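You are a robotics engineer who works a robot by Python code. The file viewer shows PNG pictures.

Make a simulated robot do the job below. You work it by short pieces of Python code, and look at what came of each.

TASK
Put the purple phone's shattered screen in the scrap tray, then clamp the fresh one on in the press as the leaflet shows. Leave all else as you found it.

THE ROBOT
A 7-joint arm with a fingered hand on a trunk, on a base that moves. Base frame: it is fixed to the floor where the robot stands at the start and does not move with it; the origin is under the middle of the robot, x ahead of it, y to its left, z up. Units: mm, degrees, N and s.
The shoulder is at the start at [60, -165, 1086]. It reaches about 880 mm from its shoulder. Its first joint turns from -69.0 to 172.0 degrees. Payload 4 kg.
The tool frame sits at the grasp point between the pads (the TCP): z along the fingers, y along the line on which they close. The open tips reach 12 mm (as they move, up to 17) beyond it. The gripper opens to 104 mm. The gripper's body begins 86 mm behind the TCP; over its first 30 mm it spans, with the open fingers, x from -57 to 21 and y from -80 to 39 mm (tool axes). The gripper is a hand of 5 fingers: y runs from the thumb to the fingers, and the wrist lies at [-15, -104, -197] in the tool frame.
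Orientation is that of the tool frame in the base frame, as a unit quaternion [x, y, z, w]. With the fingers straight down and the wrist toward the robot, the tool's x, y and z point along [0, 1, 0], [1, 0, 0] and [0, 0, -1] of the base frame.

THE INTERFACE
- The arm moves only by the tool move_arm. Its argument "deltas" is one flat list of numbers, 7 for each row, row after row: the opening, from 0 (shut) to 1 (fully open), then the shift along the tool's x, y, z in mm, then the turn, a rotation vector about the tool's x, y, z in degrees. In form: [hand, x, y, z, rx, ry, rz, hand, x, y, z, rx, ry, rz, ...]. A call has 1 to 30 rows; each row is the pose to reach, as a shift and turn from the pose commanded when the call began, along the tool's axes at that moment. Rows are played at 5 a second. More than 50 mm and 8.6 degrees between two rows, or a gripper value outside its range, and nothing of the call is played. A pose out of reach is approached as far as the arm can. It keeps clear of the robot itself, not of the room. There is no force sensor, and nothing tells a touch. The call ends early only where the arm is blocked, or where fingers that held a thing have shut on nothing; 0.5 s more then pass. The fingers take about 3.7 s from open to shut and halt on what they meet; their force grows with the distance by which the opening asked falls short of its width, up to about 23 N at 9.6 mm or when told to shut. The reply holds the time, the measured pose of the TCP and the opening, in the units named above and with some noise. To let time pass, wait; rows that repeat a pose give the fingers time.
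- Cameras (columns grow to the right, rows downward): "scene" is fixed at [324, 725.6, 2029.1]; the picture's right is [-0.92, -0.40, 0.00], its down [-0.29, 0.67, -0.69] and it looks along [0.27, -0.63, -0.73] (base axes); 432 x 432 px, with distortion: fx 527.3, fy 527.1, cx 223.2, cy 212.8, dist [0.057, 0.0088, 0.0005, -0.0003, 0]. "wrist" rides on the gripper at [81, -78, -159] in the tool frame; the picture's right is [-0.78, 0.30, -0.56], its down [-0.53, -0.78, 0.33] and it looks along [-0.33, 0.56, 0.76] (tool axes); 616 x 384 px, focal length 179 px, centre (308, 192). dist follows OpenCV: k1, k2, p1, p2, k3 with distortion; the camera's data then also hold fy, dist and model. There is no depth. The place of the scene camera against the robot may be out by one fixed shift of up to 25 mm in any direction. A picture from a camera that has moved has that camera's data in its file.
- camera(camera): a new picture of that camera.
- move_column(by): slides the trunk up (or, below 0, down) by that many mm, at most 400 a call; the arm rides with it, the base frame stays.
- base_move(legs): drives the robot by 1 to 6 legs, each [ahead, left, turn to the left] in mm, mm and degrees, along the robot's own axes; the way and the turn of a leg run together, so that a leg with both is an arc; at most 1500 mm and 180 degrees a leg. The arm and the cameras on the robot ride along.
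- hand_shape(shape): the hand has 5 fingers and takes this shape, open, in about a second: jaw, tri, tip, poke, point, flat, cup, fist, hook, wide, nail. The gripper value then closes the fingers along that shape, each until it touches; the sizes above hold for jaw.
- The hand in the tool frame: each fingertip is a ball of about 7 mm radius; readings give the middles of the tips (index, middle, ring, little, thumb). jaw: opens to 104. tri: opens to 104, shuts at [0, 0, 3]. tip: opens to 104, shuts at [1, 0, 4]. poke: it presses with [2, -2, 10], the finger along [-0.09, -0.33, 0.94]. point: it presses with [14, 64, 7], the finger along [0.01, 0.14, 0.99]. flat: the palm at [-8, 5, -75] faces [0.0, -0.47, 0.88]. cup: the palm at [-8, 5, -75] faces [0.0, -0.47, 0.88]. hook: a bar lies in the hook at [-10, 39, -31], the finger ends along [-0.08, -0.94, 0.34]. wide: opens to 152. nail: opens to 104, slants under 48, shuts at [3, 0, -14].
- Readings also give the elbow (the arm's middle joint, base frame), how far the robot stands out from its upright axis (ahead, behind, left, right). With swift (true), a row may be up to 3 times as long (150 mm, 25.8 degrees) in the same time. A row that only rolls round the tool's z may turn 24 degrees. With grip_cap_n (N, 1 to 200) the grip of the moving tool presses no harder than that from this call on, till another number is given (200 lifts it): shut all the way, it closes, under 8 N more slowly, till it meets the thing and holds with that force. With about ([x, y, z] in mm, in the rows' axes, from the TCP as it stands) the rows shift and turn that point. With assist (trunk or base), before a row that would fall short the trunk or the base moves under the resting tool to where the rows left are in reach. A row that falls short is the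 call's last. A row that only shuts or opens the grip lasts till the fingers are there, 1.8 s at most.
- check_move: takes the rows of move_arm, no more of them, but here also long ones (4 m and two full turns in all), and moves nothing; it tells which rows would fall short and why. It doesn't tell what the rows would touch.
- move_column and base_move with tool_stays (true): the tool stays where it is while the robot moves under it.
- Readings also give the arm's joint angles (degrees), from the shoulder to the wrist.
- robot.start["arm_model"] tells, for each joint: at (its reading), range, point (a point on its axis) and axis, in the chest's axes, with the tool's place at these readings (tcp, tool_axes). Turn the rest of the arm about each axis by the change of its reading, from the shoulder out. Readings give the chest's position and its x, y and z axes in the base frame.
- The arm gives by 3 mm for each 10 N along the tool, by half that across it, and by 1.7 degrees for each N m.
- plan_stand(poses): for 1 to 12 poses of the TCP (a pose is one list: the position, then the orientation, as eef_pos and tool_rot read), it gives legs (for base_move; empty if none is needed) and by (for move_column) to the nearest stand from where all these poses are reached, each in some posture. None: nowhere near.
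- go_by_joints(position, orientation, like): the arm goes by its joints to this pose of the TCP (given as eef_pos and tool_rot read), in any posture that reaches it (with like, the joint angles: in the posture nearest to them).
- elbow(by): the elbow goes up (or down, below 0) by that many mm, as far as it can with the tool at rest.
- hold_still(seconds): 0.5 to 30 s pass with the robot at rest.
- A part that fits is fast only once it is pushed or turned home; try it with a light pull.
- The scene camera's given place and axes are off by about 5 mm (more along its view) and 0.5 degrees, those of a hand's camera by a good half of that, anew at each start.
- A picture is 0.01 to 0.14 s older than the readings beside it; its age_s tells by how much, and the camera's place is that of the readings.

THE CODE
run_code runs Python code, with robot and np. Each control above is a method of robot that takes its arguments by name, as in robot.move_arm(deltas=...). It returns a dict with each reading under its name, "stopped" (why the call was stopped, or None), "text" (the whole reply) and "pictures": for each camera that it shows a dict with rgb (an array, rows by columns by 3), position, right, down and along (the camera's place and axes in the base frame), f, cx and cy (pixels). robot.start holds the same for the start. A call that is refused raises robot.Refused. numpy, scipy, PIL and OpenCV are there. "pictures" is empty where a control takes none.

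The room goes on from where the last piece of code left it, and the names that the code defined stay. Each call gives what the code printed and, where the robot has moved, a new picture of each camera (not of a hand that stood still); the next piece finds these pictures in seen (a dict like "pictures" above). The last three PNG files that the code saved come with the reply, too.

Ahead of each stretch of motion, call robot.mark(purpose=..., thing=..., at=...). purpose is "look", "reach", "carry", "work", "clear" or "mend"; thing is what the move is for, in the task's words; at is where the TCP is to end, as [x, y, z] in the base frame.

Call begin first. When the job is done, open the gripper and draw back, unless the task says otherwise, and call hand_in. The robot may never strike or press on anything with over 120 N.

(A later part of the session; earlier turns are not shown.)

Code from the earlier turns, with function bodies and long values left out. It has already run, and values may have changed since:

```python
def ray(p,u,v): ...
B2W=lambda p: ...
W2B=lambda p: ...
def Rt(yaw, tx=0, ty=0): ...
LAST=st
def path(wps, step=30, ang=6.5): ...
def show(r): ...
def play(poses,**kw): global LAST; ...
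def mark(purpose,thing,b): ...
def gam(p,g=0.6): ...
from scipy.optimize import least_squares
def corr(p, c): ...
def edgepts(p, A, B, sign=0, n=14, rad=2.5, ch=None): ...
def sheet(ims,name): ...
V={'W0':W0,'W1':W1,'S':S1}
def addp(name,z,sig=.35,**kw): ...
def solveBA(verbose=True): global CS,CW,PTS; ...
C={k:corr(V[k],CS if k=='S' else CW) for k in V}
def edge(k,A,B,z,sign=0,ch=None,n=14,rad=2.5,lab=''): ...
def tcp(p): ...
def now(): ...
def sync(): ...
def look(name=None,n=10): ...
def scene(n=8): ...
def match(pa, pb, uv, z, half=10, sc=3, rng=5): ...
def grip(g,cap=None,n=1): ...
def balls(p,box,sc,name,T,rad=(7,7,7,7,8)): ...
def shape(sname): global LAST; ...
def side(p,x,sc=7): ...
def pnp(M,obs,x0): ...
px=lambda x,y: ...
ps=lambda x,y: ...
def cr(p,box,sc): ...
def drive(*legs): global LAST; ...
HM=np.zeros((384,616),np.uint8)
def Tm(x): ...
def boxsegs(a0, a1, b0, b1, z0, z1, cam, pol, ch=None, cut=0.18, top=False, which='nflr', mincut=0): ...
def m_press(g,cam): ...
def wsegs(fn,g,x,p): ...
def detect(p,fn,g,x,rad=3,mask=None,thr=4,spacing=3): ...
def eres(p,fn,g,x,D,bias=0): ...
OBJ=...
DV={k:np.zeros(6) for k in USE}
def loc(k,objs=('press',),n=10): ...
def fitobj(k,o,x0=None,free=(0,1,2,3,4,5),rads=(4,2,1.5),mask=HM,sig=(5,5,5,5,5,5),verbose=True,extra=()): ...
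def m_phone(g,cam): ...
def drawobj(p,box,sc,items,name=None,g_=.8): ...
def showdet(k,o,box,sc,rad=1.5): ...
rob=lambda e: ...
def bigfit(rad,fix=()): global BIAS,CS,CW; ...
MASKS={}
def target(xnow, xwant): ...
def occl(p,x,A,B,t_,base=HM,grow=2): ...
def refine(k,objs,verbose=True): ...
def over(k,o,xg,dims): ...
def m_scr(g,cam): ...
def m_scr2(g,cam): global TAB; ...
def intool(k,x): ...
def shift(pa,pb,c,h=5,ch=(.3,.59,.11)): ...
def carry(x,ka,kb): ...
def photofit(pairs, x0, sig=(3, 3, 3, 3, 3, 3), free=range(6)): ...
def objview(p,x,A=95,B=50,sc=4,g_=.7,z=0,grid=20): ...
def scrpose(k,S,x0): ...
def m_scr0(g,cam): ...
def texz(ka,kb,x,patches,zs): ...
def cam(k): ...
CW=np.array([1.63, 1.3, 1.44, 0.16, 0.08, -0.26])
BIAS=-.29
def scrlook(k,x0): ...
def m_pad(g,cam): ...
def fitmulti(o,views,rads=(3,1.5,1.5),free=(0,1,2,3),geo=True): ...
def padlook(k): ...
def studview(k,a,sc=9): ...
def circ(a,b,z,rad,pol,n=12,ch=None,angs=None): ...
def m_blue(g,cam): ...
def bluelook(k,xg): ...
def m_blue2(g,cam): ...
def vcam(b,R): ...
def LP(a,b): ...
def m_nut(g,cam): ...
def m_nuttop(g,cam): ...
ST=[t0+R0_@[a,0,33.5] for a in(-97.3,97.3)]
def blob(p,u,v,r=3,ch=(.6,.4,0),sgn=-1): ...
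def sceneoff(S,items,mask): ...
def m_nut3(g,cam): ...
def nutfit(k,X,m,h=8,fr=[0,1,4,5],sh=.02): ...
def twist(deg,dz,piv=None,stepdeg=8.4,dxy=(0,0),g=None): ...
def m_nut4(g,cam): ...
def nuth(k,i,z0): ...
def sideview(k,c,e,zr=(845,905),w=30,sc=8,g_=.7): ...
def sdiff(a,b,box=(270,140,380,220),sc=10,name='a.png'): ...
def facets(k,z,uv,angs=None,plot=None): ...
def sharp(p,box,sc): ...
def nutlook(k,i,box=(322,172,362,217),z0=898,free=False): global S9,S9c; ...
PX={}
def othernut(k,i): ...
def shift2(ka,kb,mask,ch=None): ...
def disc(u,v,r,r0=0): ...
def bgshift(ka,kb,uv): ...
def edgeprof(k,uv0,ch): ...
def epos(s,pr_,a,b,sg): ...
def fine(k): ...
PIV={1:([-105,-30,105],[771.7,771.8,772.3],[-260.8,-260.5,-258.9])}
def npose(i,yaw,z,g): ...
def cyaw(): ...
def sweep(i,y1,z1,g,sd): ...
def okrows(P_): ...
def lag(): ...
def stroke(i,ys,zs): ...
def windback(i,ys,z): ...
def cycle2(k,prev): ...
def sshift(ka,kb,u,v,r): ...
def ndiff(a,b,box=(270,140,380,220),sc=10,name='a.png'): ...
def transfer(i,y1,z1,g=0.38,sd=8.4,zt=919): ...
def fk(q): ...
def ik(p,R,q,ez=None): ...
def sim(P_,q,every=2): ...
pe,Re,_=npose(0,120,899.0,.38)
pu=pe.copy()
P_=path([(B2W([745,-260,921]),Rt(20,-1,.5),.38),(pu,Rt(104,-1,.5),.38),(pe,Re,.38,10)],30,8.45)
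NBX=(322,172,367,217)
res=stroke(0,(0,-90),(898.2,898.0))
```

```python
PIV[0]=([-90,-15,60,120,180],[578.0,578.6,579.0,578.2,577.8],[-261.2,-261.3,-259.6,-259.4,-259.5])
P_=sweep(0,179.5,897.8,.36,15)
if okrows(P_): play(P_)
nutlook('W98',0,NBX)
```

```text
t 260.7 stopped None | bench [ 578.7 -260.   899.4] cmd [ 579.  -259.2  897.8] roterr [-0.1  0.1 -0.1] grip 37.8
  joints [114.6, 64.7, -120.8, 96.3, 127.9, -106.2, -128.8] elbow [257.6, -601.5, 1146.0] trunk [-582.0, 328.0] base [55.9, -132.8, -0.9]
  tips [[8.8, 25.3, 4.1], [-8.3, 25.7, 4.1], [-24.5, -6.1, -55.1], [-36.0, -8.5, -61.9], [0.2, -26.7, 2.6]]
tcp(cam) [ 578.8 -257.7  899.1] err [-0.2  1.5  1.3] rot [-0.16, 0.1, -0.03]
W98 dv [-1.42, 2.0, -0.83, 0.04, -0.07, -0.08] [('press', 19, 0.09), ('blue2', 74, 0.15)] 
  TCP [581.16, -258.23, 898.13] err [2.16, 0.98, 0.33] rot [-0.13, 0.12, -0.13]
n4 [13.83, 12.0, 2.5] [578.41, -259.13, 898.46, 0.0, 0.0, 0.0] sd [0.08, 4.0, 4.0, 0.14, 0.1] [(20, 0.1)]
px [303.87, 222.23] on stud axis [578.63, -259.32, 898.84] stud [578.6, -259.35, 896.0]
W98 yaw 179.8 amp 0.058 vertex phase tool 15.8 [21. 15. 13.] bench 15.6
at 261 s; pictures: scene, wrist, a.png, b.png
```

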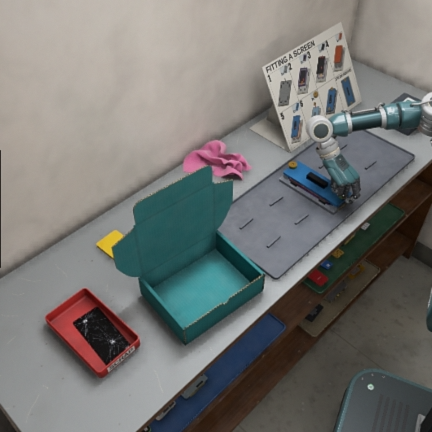

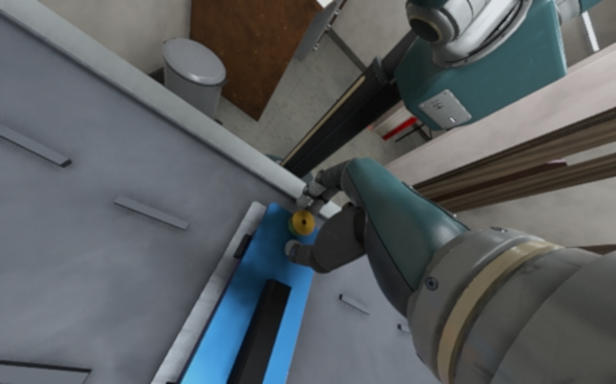

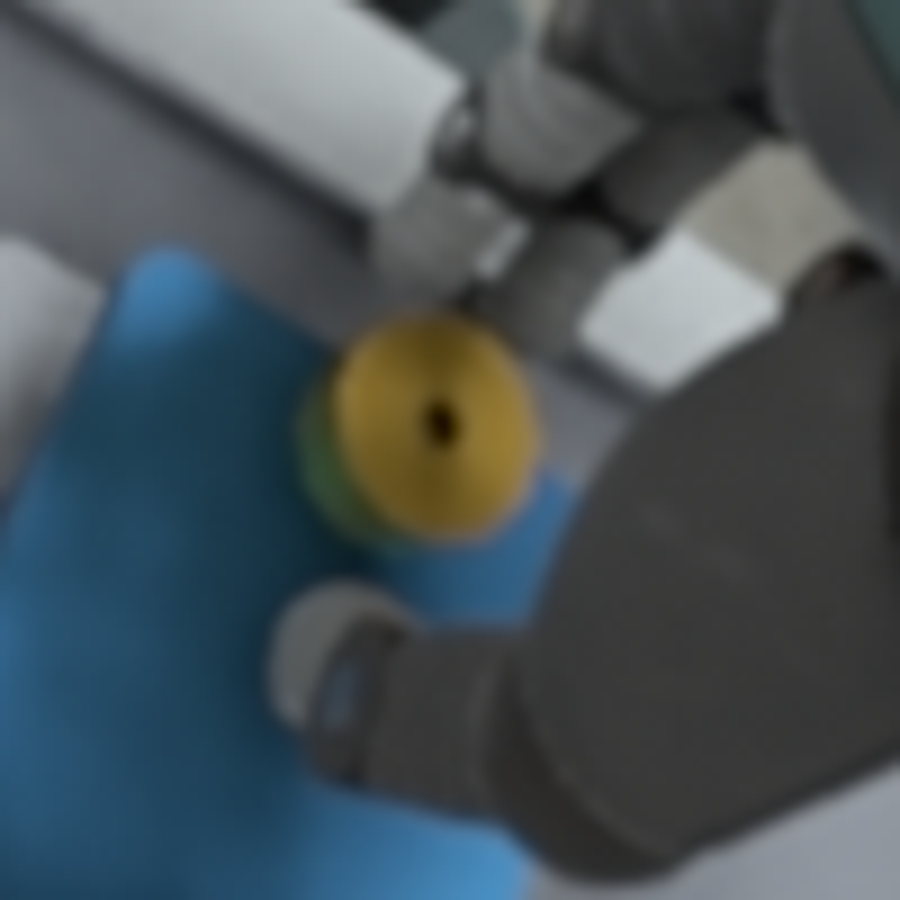

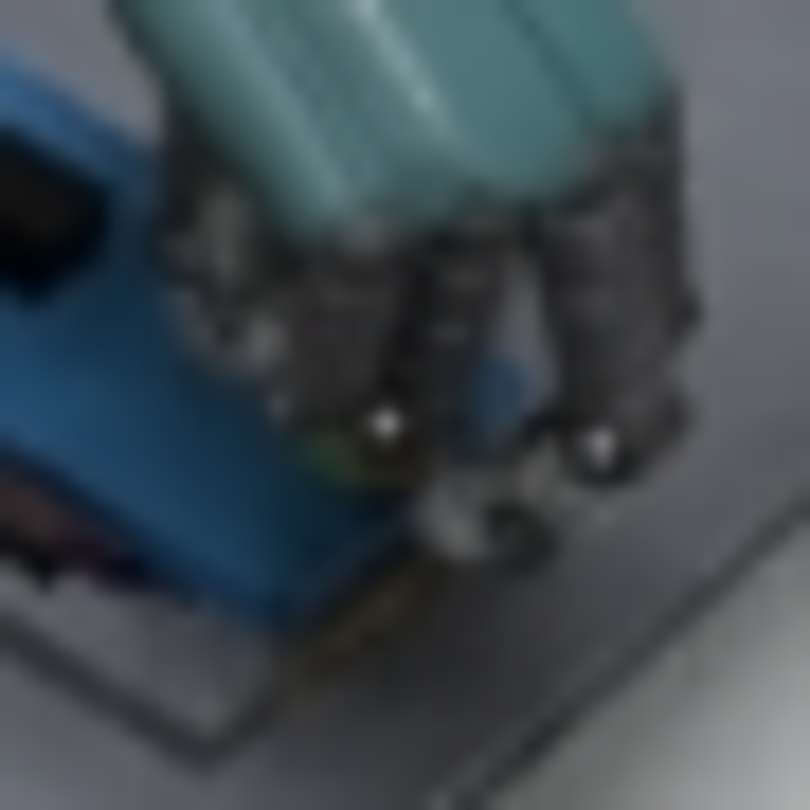

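```python
PIV[0]=([-90,-15,60,120,180],[578.0,578.6,579.0,578.2,577.1],[-261.2,-261.3,-259.6,-259.4,-259.9])
def cycle1(k,zs,zb):
    grip(0.0,cap=18)
    res=stroke(0,(-90,),(zs,)) if okrows(sweep(0,-90,zs,0.,12)) else stroke(0,(0,-90),(zs,zs)); print(res)
    if res=='free':
        ok=windback(0,(179.5,) if okrows(sweep(0,179.5,zb,.38,15)) else (60,179.5),zb)
        if not ok: res='back failed'
    nutlook(k,0,NBX); return res
if cycle1('W99',897.2,897.4)=='free' and np.hypot(*(PX['W99']-[303.8,223.2]))<2.2: cycle1('W100',896.8,897.0)
```

```text
t 262.2 stopped None | bench [ 578.4 -260.   899.1] cmd [ 579.  -259.2  897.8] roterr [-0.4  0.4 -0.1] grip 18.4
  joints [114.5, 64.6, -120.8, 96.2, 127.9, -106.2, -128.9] elbow [260.0, -599.3, 1141.6] trunk [-582.0, 328.0] base [55.9, -132.8, -0.9]
  tips [[9.1, 16.7, 5.1], [-9.1, 16.0, 4.2], [-24.9, -6.9, -59.5], [-35.9, -6.8, -66.2], [0.0, -17.9, 2.9]]
would fall short: row 16, 17, 18, 19, 20, 21, 22, 23 (row 16: joint 6, 7 at its end (1 is at the shoulder); short by 1.0 mm and 111.0 degrees; another posture of the arm reaches the last pose; with assist the robot looks for a place from which the rows are in reach)
t 265.7 stopped None | bench [ 578.2 -260.9  898.7] cmd [ 577.5 -261.3  897.2] roterr [-0.4  0.5  0.2] grip 17.6
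  joints [117.5, 96.5, -114.2, 141.7, 55.3, -78.6, 69.2] elbow [91.4, -639.5, 1071.1] trunk [-582.0, 328.0] base [55.9, -132.8, -0.9]
  tips [[9.3, 16.5, 4.1], [-8.9, 15.1, 3.6], [-25.2, -3.1, -66.1], [-37.5, -4.9, -70.0], [0.0, -17.9, 2.9]]
t 267.7 stopped None | bench [ 575.6 -260.7  898.3] cmd [ 577.7 -260.   897.2] roterr [-0.   0.2  0. ] grip 16.9
  joints [116.6, 61.6, -120.1, 122.4, 87.9, -115.2, 166.6] elbow [272.0, -591.7, 1157.0] trunk [-582.0, 328.0] base [55.9, -132.7, -0.9]
  tips [[9.3, 16.5, 4.1], [-8.9, 15.1, 3.6], [-25.2, -3.1, -66.1], [-37.5, -4.9, -70.0], [1.4, -18.7, 2.6]]
free
would fall short: row 13, 14, 15, 16, 17, 18 (row 13: joint 3, 7 at its end (1 is at the shoulder); short by 2.0 mm and 152.0 degrees; another posture of the arm reaches the last pose; with assist the robot looks for a place from which the rows are in reach)
t 269.3 stopped None | bench [ 577.3 -260.1  899.4] cmd [ 577.7 -260.   897.2] roterr [ 0.1  0.  -0.2] grip 39.5
  joints [116.7, 61.5, -120.1, 122.2, 88.0, -115.3, 166.2] elbow [272.0, -591.7, 1157.0] trunk [-582.0, 328.0] base [56.0, -132.8, -0.9]
  tips [[9.1, 27.1, 4.0], [-9.2, 26.3, 3.8], [-24.8, -6.9, -55.6], [-36.9, -8.3, -62.1], [0.4, -28.0, 2.8]]
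t 271.9 stopped None | bench [ 579.  -261.8  898. ] cmd [ 578.7 -260.8  897.4] roterr [-0.2  0.2 -0.2] grip 39.5
  joints [125.2, 102.1, -118.5, 123.8, 99.3, -62.6, -18.1] elbow [68.2, -635.9, 1046.7] trunk [-582.0, 328.0] base [55.9, -132.8, -0.9]
  tips [[9.1, 27.1, 4.0], [-9.2, 26.3, 3.8], [-24.8, -6.9, -55.6], [-36.9, -8.3, -62.1], [0.4, -28.0, 2.8]]
t 274.0 stopped None | bench [ 577.8 -260.   898.7] cmd [ 578.3 -259.6  897.4] roterr [-0.2 -0.2 -0.3] grip 39.5
  joints [112.9, 65.5, -118.4, 96.5, 127.2, -106.8, -128.5] elbow [255.4, -602.1, 1140.4] trunk [-582.0, 328.0] base [55.9, -132.8, -0.9]
  tips [[9.1, 27.1, 4.0], [-9.2, 26.3, 3.8], [-24.8, -6.9, -55.6], [-36.9, -8.3, -62.1], [0.4, -28.0, 2.8]]
tcp(cam) [ 578.3 -258.5  899.4] err [0.  1.1 2. ] rot [-0.03, -0.13, -0.16]
W99 dv [-1.54, 2.3, -0.58, 0.01, -0.02, -0.09] [('press', 19, 0.06), ('blue2', 74, 0.16)] 
  TCP [580.82, -258.66, 898.19] err [2.51, 0.95, 0.79] rot [0.0, -0.16, -0.24]
n4 [13.63, 12.0, 2.5] [578.8, -259.48, 898.51, 0.0, 0.0, 0.0] sd [0.09, 4.0, 4.0, 0.15, 0.11] [(19, 0.18)]
px [303.73, 222.85] on stud axis [578.61, -259.34, 898.18] stud [578.6, -259.35, 896.0]
W99 yaw 179.9 amp 0.059 vertex phase tool 16.6 [22. 17. 16.] bench 16.5
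t 275.5 stopped None | bench [ 577.5 -260.2  898.6] cmd [ 578.3 -259.6  897.4] roterr [-0.1 -0.   0.1] grip 19.7
  joints [112.9, 65.4, -118.4, 96.5, 127.3, -106.7, -128.3] elbow [255.4, -602.1, 1140.4] trunk [-582.0, 328.0] base [55.9, -132.8, -0.9]
  tips [[9.2, 17.0, 5.1], [-8.0, 16.3, 3.6], [-25.3, -6.6, -60.0], [-36.7, -8.4, -65.4], [0.3, -17.4, 2.6]]
would fall short: row 16, 17, 18, 19, 20, 21, 22, 23 (row 16: joint 6, 7 at its end (1 is at the shoulder); short by 1.0 mm and 111.0 degrees; another posture of the arm reaches the last pose; with assist the robot looks for a place from which the rows are in reach)
t 279.0 stopped None | bench [ 575.8 -262.   898.8] cmd [ 577.5 -261.3  896.8] roterr [-0.2  0.3 -0.1] grip 18.4
  joints [114.3, 96.3, -110.8, 141.5, 55.8, -78.5, 69.0] elbow [93.2, -637.9, 1068.8] trunk [-582.0, 328.0] base [55.9, -132.8, -0.9]
  tips [[9.5, 15.2, 4.1], [-9.1, 15.7, 2.8], [-24.6, -4.4, -66.0], [-36.5, -5.4, -69.6], [0.7, -18.2, 1.8]]
t 281.1 stopped None | bench [ 576.5 -259.7  898.4] cmd [ 577.7 -260.   896.8] roterr [-0.4 -0.1  0.2] grip 18.5
  joints [116.4, 61.2, -119.9, 122.0, 88.3, -115.7, 166.6] elbow [272.8, -588.6, 1156.9] trunk [-582.0, 328.0] base [55.9, -132.8, -0.9]
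  tips [[9.5, 15.2, 4.1], [-9.1, 15.7, 2.8], [-24.6, -4.4, -66.0], [-36.5, -5.4, -69.6], [1.2, -18.3, 2.6]]
free
would fall short: row 13, 14, 15, 16, 17, 18 (row 13: joint 3, 7 at its end (1 is at the shoulder); short by 2.0 mm and 152.0 degrees; another posture of the arm reaches the last pose; with assist the robot looks for a place from which the rows are in reach)
t 282.6 stopped None | bench [ 577.5 -258.8  897.9] cmd [ 577.7 -260.   896.8] roterr [-0.3 -0.1  0. ] grip 41.3
  joints [116.4, 61.3, -119.8, 122.0, 88.1, -115.5, 166.3] elbow [272.8, -588.6, 1156.9] trunk [-582.0, 328.0] base [55.9, -132.7, -0.9]
  tips [[8.3, 27.3, 4.0], [-9.4, 26.6, 4.4], [-25.2, -5.9, -56.7], [-37.6, -7.9, -62.9], [-0.1, -27.7, 3.5]]
t 285.2 stopped None | bench [ 579.  -259.7  897. ] cmd [ 578.7 -260.8  897. ] roterr [-0.2 -0.2  0. ] grip 41.6
  joints [128.0, 102.6, -121.2, 124.0, 98.1, -62.7, -17.8] elbow [69.4, -632.9, 1045.9] trunk [-582.0, 328.0] base [55.9, -132.8, -0.9]
  tips [[8.3, 27.3, 4.0], [-9.4, 26.6, 4.4], [-25.4, -6.9, -54.8], [-35.7, -8.9, -61.0], [-0.1, -27.7, 3.5]]
t 287.3 stopped None | bench [ 577.3 -259.3  897.7] cmd [ 578.3 -259.6  897. ] roterr [-0.2  0.1 -0. ] grip 41.6
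  joints [112.1, 65.5, -117.7, 96.6, 127.1, -106.9, -128.1] elbow [256.9, -601.4, 1138.2] trunk [-582.0, 328.0] base [55.9, -132.8, -0.9]
  tips [[8.3, 27.3, 4.0], [-9.4, 26.6, 4.4], [-25.4, -6.9, -54.8], [-35.7, -8.9, -61.0], [-0.1, -27.7, 3.5]]
tcp(cam) [ 576.3 -259.2  899.5] err [-2.   0.4  2.5] rot [-0.28, 0.01, 0.09]
W100 dv [-0.72, 2.24, 0.76, 0.02, -0.07, -0.17] [('press', 18, 0.06), ('blue2', 68, 0.16)] 
  TCP [577.77, -258.41, 897.65] err [-0.53, 1.2, 0.65] rot [-0.2, -0.03, -0.07]
n4 [13.66, 12.0, 2.5] [576.54, -259.53, 897.98, 0.0, 0.0, 0.0] sd [0.08, 4.0, 4.0, 0.14, 0.1] [(19, 0.1)]
px [303.3, 223.37] on stud axis [577.54, -260.47, 899.92] stud [578.6, -259.35, 896.0]
W100 yaw 179.7 amp 0.056 vertex phase tool 16.9 [18. 16. 16.] bench 16.6
at 287 s; pictures: scene, wrist, a.png, b.png
```

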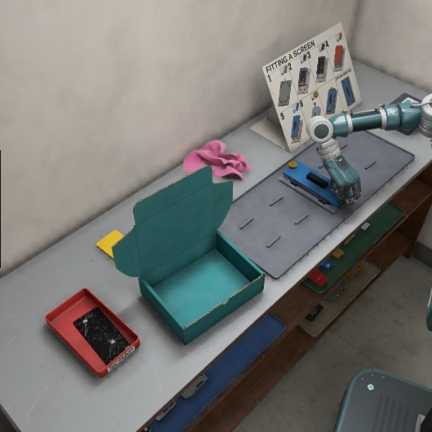

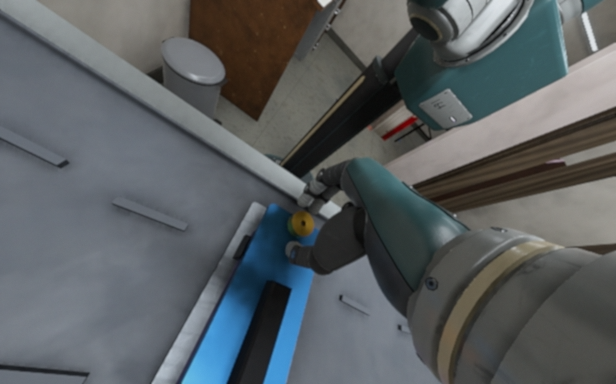

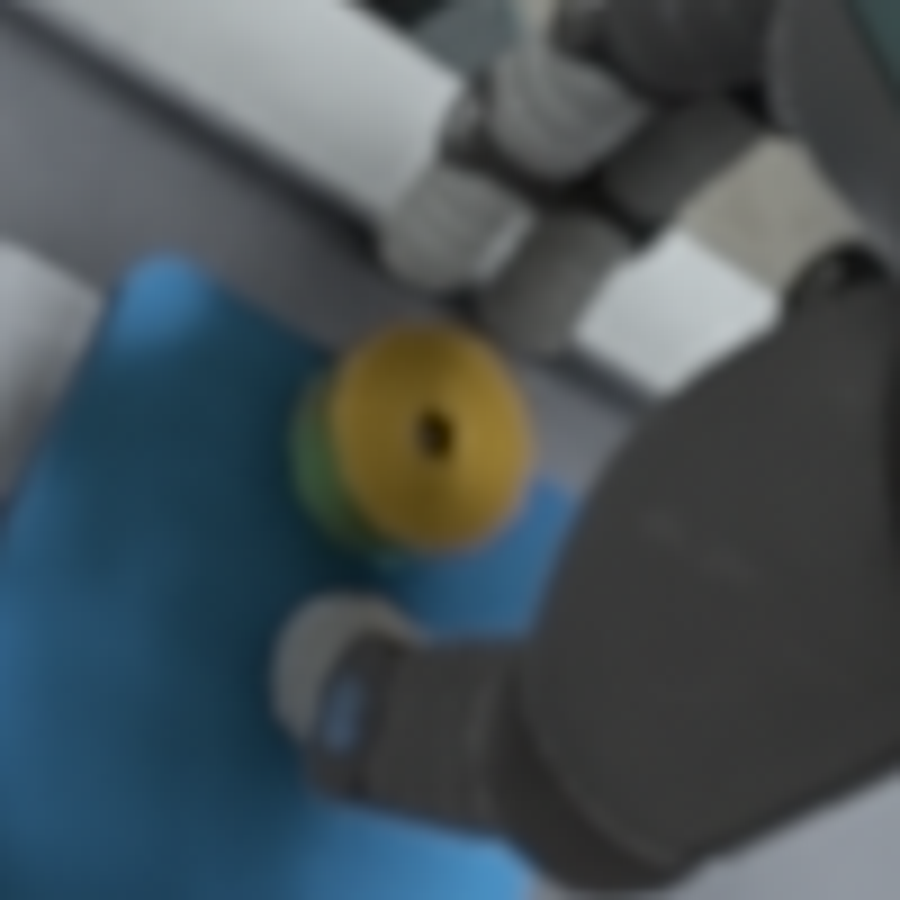

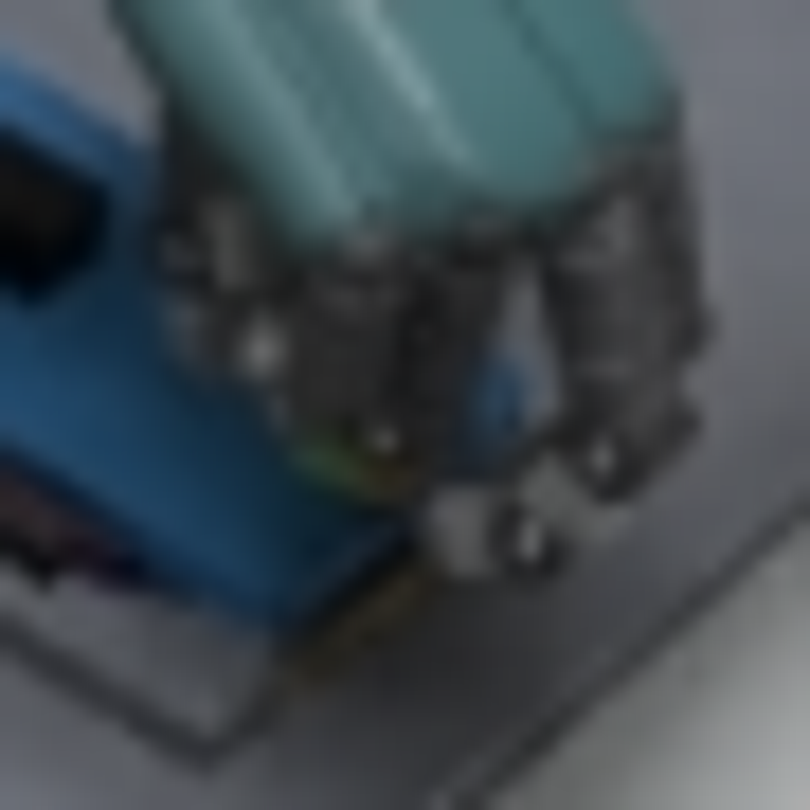

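```python
def rerefine(k,kref,objs=('press','blue2')):
    tr,Rr=tcp(C[kref])
    def g(d):
        t,R=tcp(corr(V[k],CW+d)); return np.r_[t-tr,d[3:]/.08]
    d=least_squares(g,np.zeros(6)).x
    for rad in (2.5,1.5):
        D={o:detect(corr(V[k],CW+d),*OBJ[o],rad=rad,mask=MASKS.get((k,o),HM),thr=3) for o in objs}
        def f(d):
            p=corr(V[k],CW+d); return np.concatenate([rob(eres(p,*OBJ[o],D[o],BIAS)/.25) for o in objs]+[d[:3]/2,d[3:]/.08])
        d=least_squares(f,d).x
    DV[k]=d; C[k]=corr(V[k],CW+d); print(k,W2B(tcp(corr(V[k],d))[0]).round(2).tolist(),[len(D[o]) for o in objs],end=' ')
def onaxis(k,i):
    o,d=ray(C[k],*PX[k]); s_=(B2W(ST[i])-o)[:2]@d[:2]/(d[:2]@d[:2]); print('on axis',W2B(o+s_*d).round(2).tolist())
for k in('W98','W99','W100'): rerefine(k,'W99'); onaxis(k,0)
for k in('W99','W100'): print(k,'nut',(PX[k]-PX['W98']).round(2).tolist(),'corner',shift2('W98',k,disc(266,207,12)).round(2).tolist(),'handle',shift2('W98',k,disc(279,285,14)).round(2).tolist())
```

```text
W98 [581.21, -258.27, 898.22] [19, 75] on axis [578.63, -259.31, 898.83]
W99 [580.89, -258.69, 898.25] [19, 74] on axis [578.64, -259.31, 898.14]
W100 [580.11, -258.37, 897.7] [19, 73] on axis [578.67, -259.28, 897.63]
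W99 nut [-0.13, 0.62] corner [0.34, 0.07] handle [0.06, 0.52]
W100 nut [-0.57, 1.13] corner [-0.1, 0.59] handle [-0.04, 1.47]
at 287 s; pictures: none, as the robot has not moved
```

```python
grip(0.0,cap=18)
res=stroke(0,(0,-90),(896.5,896.4)); print(res)
if res=='free': windback(0,(60,179.5),896.6)
nutlook('W101',0,NBX); rerefine('W101','W100'); onaxis('W101',0)
```

```text
t 289.2 stopped None | bench [ 577.8 -259.1  898. ] cmd [ 578.3 -259.6  897. ] roterr [-0.3  0.  -0.1] grip 21.0
  joints [112.1, 65.4, -117.7, 96.4, 127.2, -107.0, -128.2] elbow [256.4, -600.8, 1140.8] trunk [-582.0, 328.0] base [55.9, -132.8, -0.9]
  tips [[8.7, 17.1, 3.7], [-8.9, 15.0, 3.9], [-24.9, -7.4, -61.3], [-35.6, -8.5, -67.5], [0.5, -17.5, 3.3]]
t 292.7 stopped None | bench [ 577.6 -260.1  897.1] cmd [ 577.5 -261.3  896.5] roterr [-0.3 -0.   0.1] grip 20.0
  joints [116.1, 96.2, -113.3, 141.6, 54.9, -78.7, 69.1] elbow [93.5, -642.0, 1072.5] trunk [-582.0, 328.0] base [55.9, -132.8, -0.9]
  tips [[8.0, 16.8, 3.0], [-8.9, 15.0, 3.9], [-25.3, -4.2, -66.1], [-37.2, -4.5, -70.9], [0.3, -18.4, 1.3]]
t 294.8 stopped None | bench [ 577.  -260.7  897.7] cmd [ 577.7 -260.   896.4] roterr [-0.3  0.2 -0.1] grip 19.9
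  joints [116.5, 61.5, -120.1, 122.2, 87.7, -115.4, 166.5] elbow [269.8, -591.2, 1157.5] trunk [-582.0, 328.0] base [55.9, -132.7, -0.9]
  tips [[8.4, 16.1, 2.9], [-8.7, 15.1, 3.7], [-25.3, -4.2, -66.1], [-37.2, -4.5, -70.9], [-1.1, -18.4, 2.4]]
free
t 296.3 stopped None | bench [ 578.6 -261.4  898.4] cmd [ 577.7 -260.   896.4] roterr [0.1 0.1 0. ] grip 41.1
  joints [116.5, 61.6, -120.1, 122.2, 87.7, -115.2, 166.3] elbow [269.8, -591.2, 1157.5] trunk [-582.0, 328.0] base [56.0, -132.8, -0.9]
  tips [[9.0, 25.9, 4.1], [-8.5, 27.4, 4.4], [-24.3, -7.1, -55.8], [-36.6, -6.5, -63.3], [-1.4, -27.8, 3.1]]
t 298.9 stopped None | bench [ 578.7 -259.1  898.5] cmd [ 578.7 -260.8  896.6] roterr [-0. -0.  0.] grip 41.1
  joints [125.4, 102.1, -118.8, 124.2, 98.6, -62.5, -17.4] elbow [70.7, -633.6, 1045.8] trunk [-582.0, 328.0] base [55.9, -132.8, -0.9]
  tips [[9.0, 25.9, 4.1], [-8.5, 27.4, 4.4], [-24.9, -6.3, -53.8], [-35.6, -8.0, -61.3], [-1.4, -27.8, 3.1]]
t 300.9 stopped None | bench [ 577.3 -260.   897.8] cmd [ 578.3 -259.6  896.6] roterr [-0.3  0.  -0.5] grip 41.1
  joints [112.9, 65.2, -118.6, 96.5, 127.3, -106.7, -128.4] elbow [256.5, -601.4, 1140.8] trunk [-582.0, 328.0] base [55.9, -132.8, -0.9]
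  tips [[9.0, 25.9, 4.1], [-8.5, 27.4, 4.4], [-24.9, -6.3, -53.8], [-35.6, -8.0, -61.3], [0.2, -28.6, 3.2]]
tcp(cam) [ 577.8 -258.   899.2] err [-0.5  1.6  2.6] rot [-0.33, -0.02, -0.26]
W101 dv [-1.41, 2.63, 0.04, 0.04, -0.08, -0.08] [('press', 19, 0.06), ('blue2', 74, 0.15)] 
  TCP [580.16, -257.88, 897.36] err [1.85, 1.73, 0.76] rot [-0.29, 0.01, -0.37]
n4 [13.63, 12.0, 2.5] [578.95, -259.78, 897.69, 0.0, 0.0, 0.0] sd [0.09, 4.0, 4.0, 0.14, 0.11] [(19, 0.16)]
px [302.71, 223.03] on stud axis [578.54, -259.42, 896.9] stud [578.6, -259.35, 896.0]
W101 yaw -180.0 amp 0.054 vertex phase tool 18.7 [23. 18. 16.] bench 18.7
W101 [580.19, -257.9, 897.38] [19, 75] on axis [578.54, -259.41, 896.88]
at 301 s; pictures: scene, wrist, a.png, b.png
```

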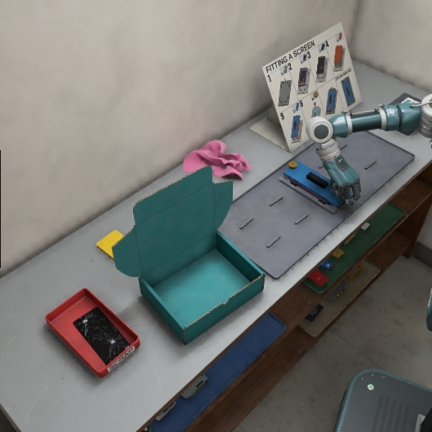

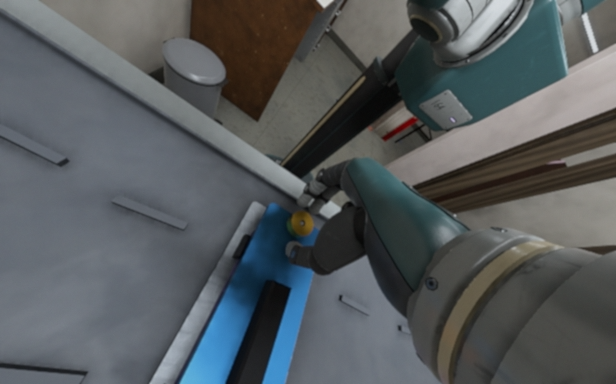

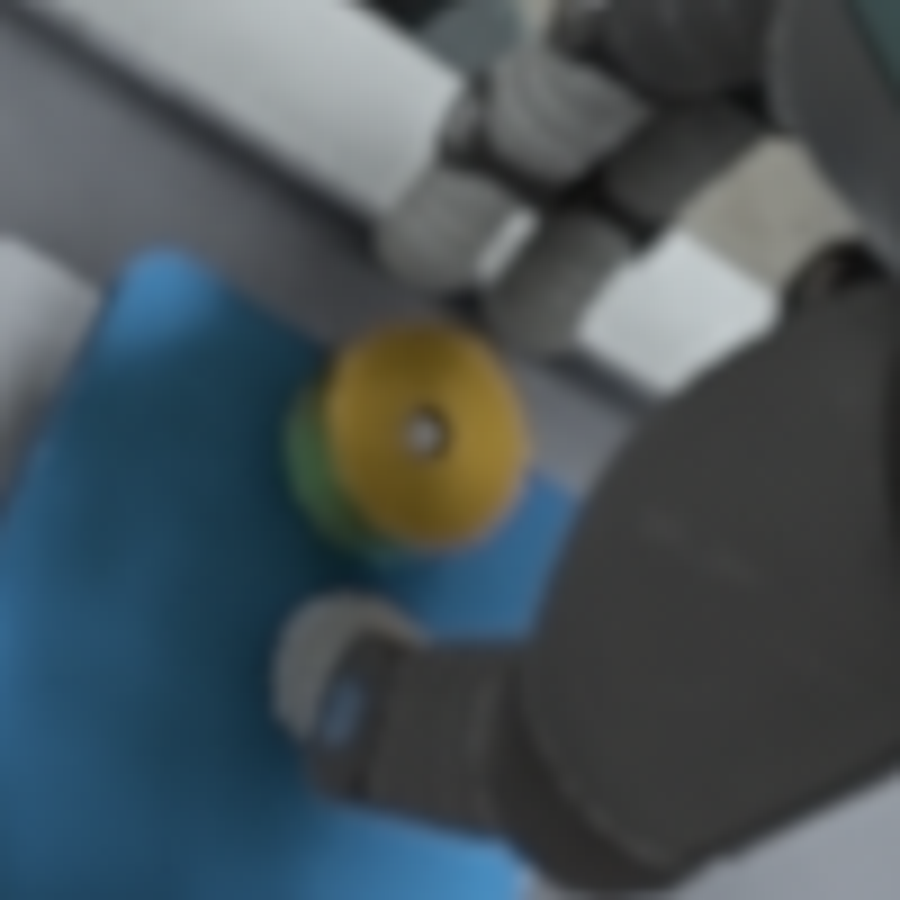

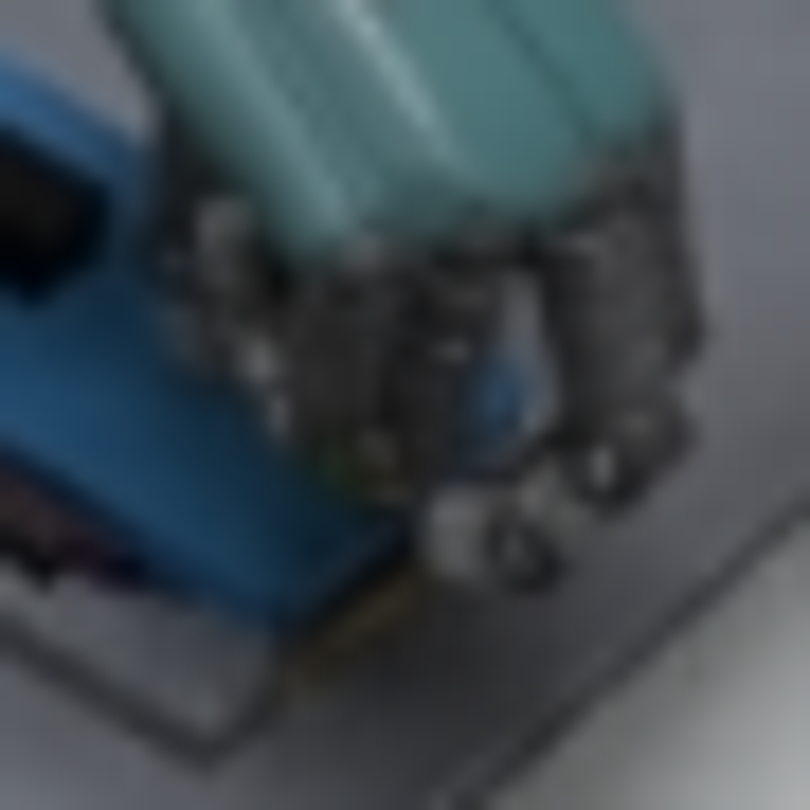

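```python
play([npose(0,179.5,896.0,0.34)]); grip(0.0,cap=18)
res=stroke(0,(45,),(895.9,)); print(res); nutlook('W102',0,NBX)
if res=='free':
    res=stroke(0,(-30,),(895.8,)); print(res); nutlook('W103',0,NBX)
    sheet([sharp(C[q],(275,190,335,255),10) for q in('W102','W103')],'c.png')
```

```text
t 301.8 stopped None | bench [ 578.5 -259.8  897.7] cmd [ 578.3 -259.6  896. ] roterr [-0.3  0.2 -0. ] grip 33.3
  joints [112.8, 65.2, -118.7, 96.4, 127.3, -106.7, -128.3] elbow [256.5, -601.4, 1140.8] trunk [-582.0, 328.0] base [55.9, -132.8, -0.9]
  tips [[9.3, 25.1, 3.7], [-8.8, 23.8, 4.5], [-24.9, -6.3, -53.8], [-37.1, -8.5, -62.7], [-0.4, -25.3, 3.4]]
t 303.3 stopped None | bench [ 578.3 -260.   897.3] cmd [ 578.3 -259.6  896. ] roterr [-0.4  0.1  0. ] grip 20.4
  joints [112.8, 65.3, -118.6, 96.6, 127.2, -106.6, -128.2] elbow [258.0, -603.2, 1138.4] trunk [-582.0, 328.0] base [56.0, -132.8, -0.9]
  tips [[8.5, 17.2, 3.6], [-8.5, 16.1, 3.6], [-24.9, -7.4, -59.2], [-35.7, -6.4, -65.9], [-0.1, -18.8, 3.4]]
t 306.2 stopped None | bench [ 579.5 -258.9  896.3] cmd [ 578.3 -261.   895.9] roterr [-0.3 -0.2  0.1] grip 19.3
  joints [116.8, 103.4, -111.0, 129.9, 86.4, -59.7, 3.7] elbow [55.6, -631.7, 1047.2] trunk [-582.0, 328.0] base [55.9, -132.8, -0.9]
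  tips [[8.9, 16.0, 4.5], [-8.5, 16.1, 3.6], [-25.6, -3.5, -66.5], [-36.2, -4.9, -70.6], [-0.4, -17.6, 2.6]]
free
tcp(cam) [ 578.1 -260.1  898.1] err [-0.2  0.9  2.2] rot [-0.24, -0.23, 0.0]
W102 dv [-0.73, 0.83, -0.5, -0.03, -0.02, 0.03] [('press', 16, 0.07), ('blue2', 9, 0.14)] 
  TCP [576.99, -260.7, 897.76] err [-1.3, 0.29, 1.86] rot [-0.22, -0.21, 0.03]
n4 [13.64, 12.0, 2.5] [577.45, -259.19, 898.09, 0.0, 0.0, 0.0] sd [0.1, 4.0, 4.0, 0.14, 0.13] [(19, 0.11)]
px [303.62, 223.4] on stud axis [578.59, -259.14, 896.48] stud [578.6, -259.35, 896.0]
W102 yaw 45.1 amp 0.108 vertex phase tool 11.7 [11. 26. 12.] bench 26.8
t 308.0 stopped None | bench [ 576.7 -261.2  896.5] cmd [ 577.3 -260.9  895.8] roterr [-0.2  0.2 -0.3] grip 19.3
  joints [110.6, 82.5, -110.7, 141.1, 54.6, -99.2, 106.3] elbow [168.7, -633.4, 1108.7] trunk [-582.0, 328.0] base [55.9, -132.8, -0.9]
  tips [[7.9, 17.4, 4.5], [-10.5, 16.4, 2.7], [-25.6, -3.5, -66.5], [-36.2, -4.9, -70.6], [-0.4, -17.6, 2.6]]
free
tcp(cam) [ 575.7 -259.2  897.4] err [-1.6  1.8  1.6] rot [-0.14, 0.22, -0.23]
W103 dv [-0.98, 0.13, 1.24, 0.18, -0.09, -0.17] [('press', 35, 0.13), ('blue2', 76, 0.15)] 
  TCP [576.75, -258.94, 895.88] err [-0.54, 2.0, 0.08] rot [-0.18, 0.25, -0.49]
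n4 [13.59, 12.0, 2.5] [578.61, -259.39, 896.21, 0.0, 0.0, 0.0] sd [0.09, 4.0, 4.0, 0.15, 0.11] [(19, 0.22)]
px [303.91, 223.14] on stud axis [578.59, -259.35, 896.27] stud [578.6, -259.35, 896.0]
W103 yaw -29.4 amp 0.024 vertex phase tool 8.3 [ 4. 18. 11.] bench 8.9
at 308 s; pictures: scene, wrist, a.png, b.png, c.png
```

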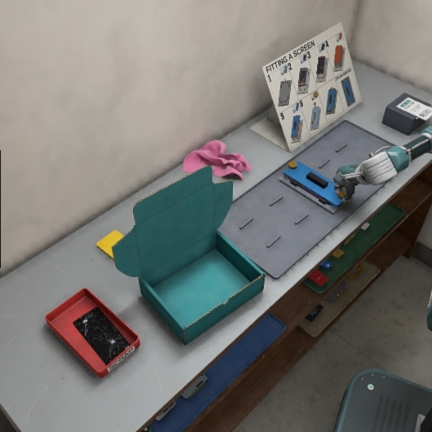

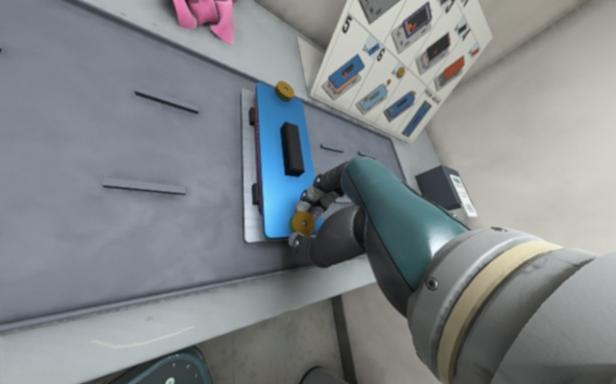

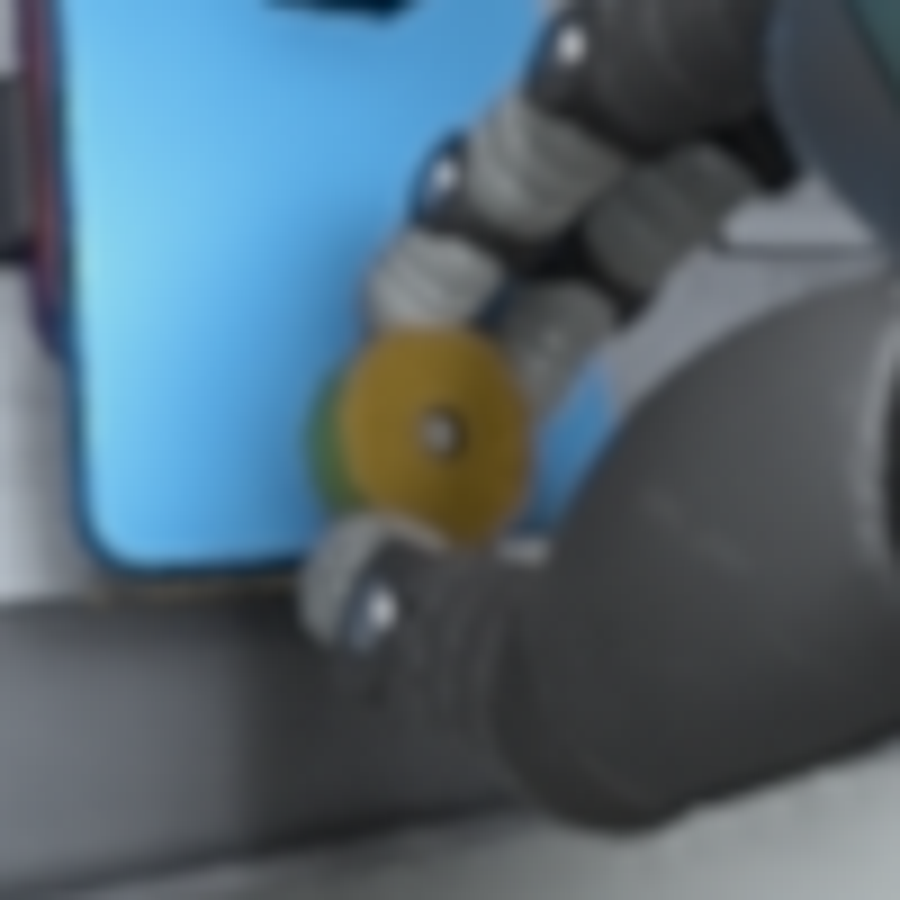

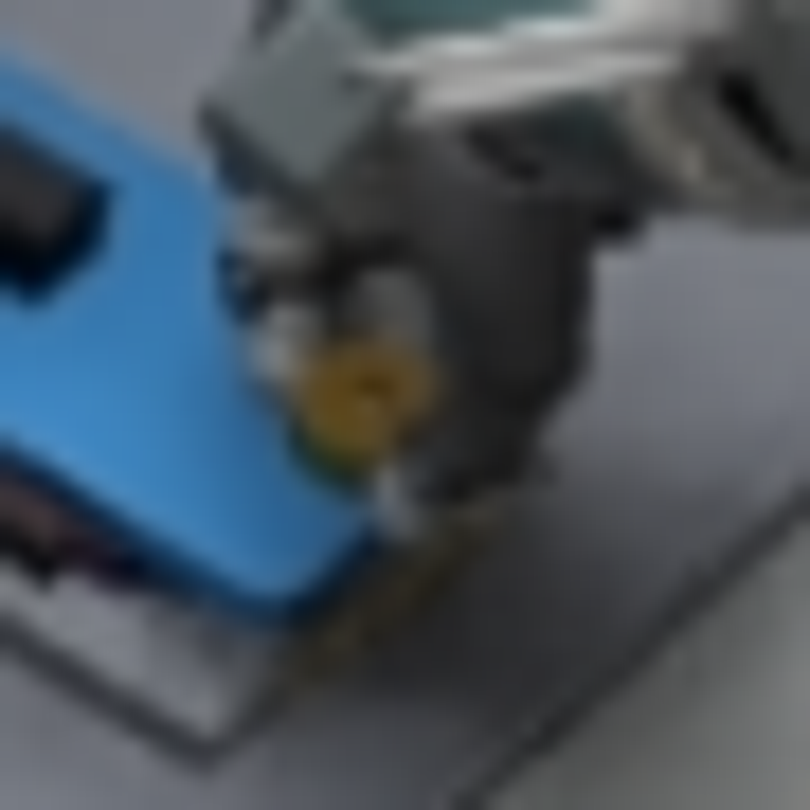

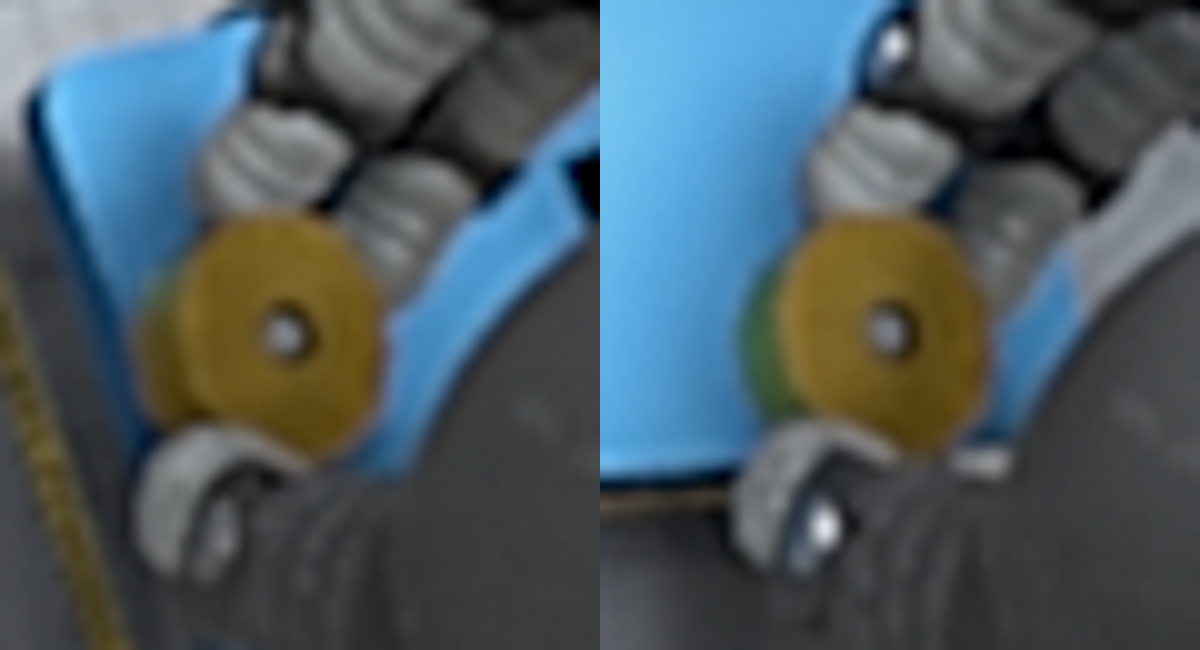

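```python
res=stroke(0,(-75,),(895.8,)); print(res); nutlook('W104',0,NBX)
sheet([sharp(C[q],(275,190,335,255),8) for q in('W102','W103','W104')],'c.png')
print(sshift('W73','W104',318,181,9),sshift('W103','W104',293,164,6))
```

```text
t 309.3 stopped None | bench [ 577.6 -259.7  897. ] cmd [ 577.5 -260.1  895.8] roterr [ 0.2  0.1 -0.1] grip 18.6
  joints [113.6, 65.5, -115.6, 127.9, 78.1, -115.1, 153.2] elbow [258.3, -601.5, 1142.7] trunk [-582.0, 328.0] base [55.9, -132.8, -0.9]
  tips [[9.0, 16.5, 3.8], [-8.2, 17.0, 4.3], [-25.6, -3.5, -66.5], [-36.2, -4.9, -70.6], [-0.5, -17.4, 3.0]]
free
tcp(cam) [ 575.9 -258.8  896.3] err [-1.6  1.4  0.5] rot [0.33, 0.06, -0.02]
W104 dv [-1.58, 0.01, -1.21, 0.27, -0.14, 0.05] [('press', 39, 0.18), ('blue2', 100, 0.29)] 
  TCP [578.12, -257.62, 896.29] err [0.6, 2.53, 0.49] rot [0.18, 0.28, -0.18]
n4 [13.48, 12.0, 2.5] [578.83, -259.04, 896.61, 0.0, 0.0, 0.0] sd [0.09, 4.0, 4.0, 0.11, 0.13] [(19, 0.13)]
px [303.99, 223.47] on stud axis [578.63, -259.37, 896.06] stud [578.6, -259.35, 896.0]
W104 yaw -74.7 amp 0.037 vertex phase tool 23.7 [22. 30. 23.] bench 9.1
[-0.21, -0.24] [0.0, -0.01]
at 309 s; pictures: scene, wrist, a.png, b.png, c.png
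```

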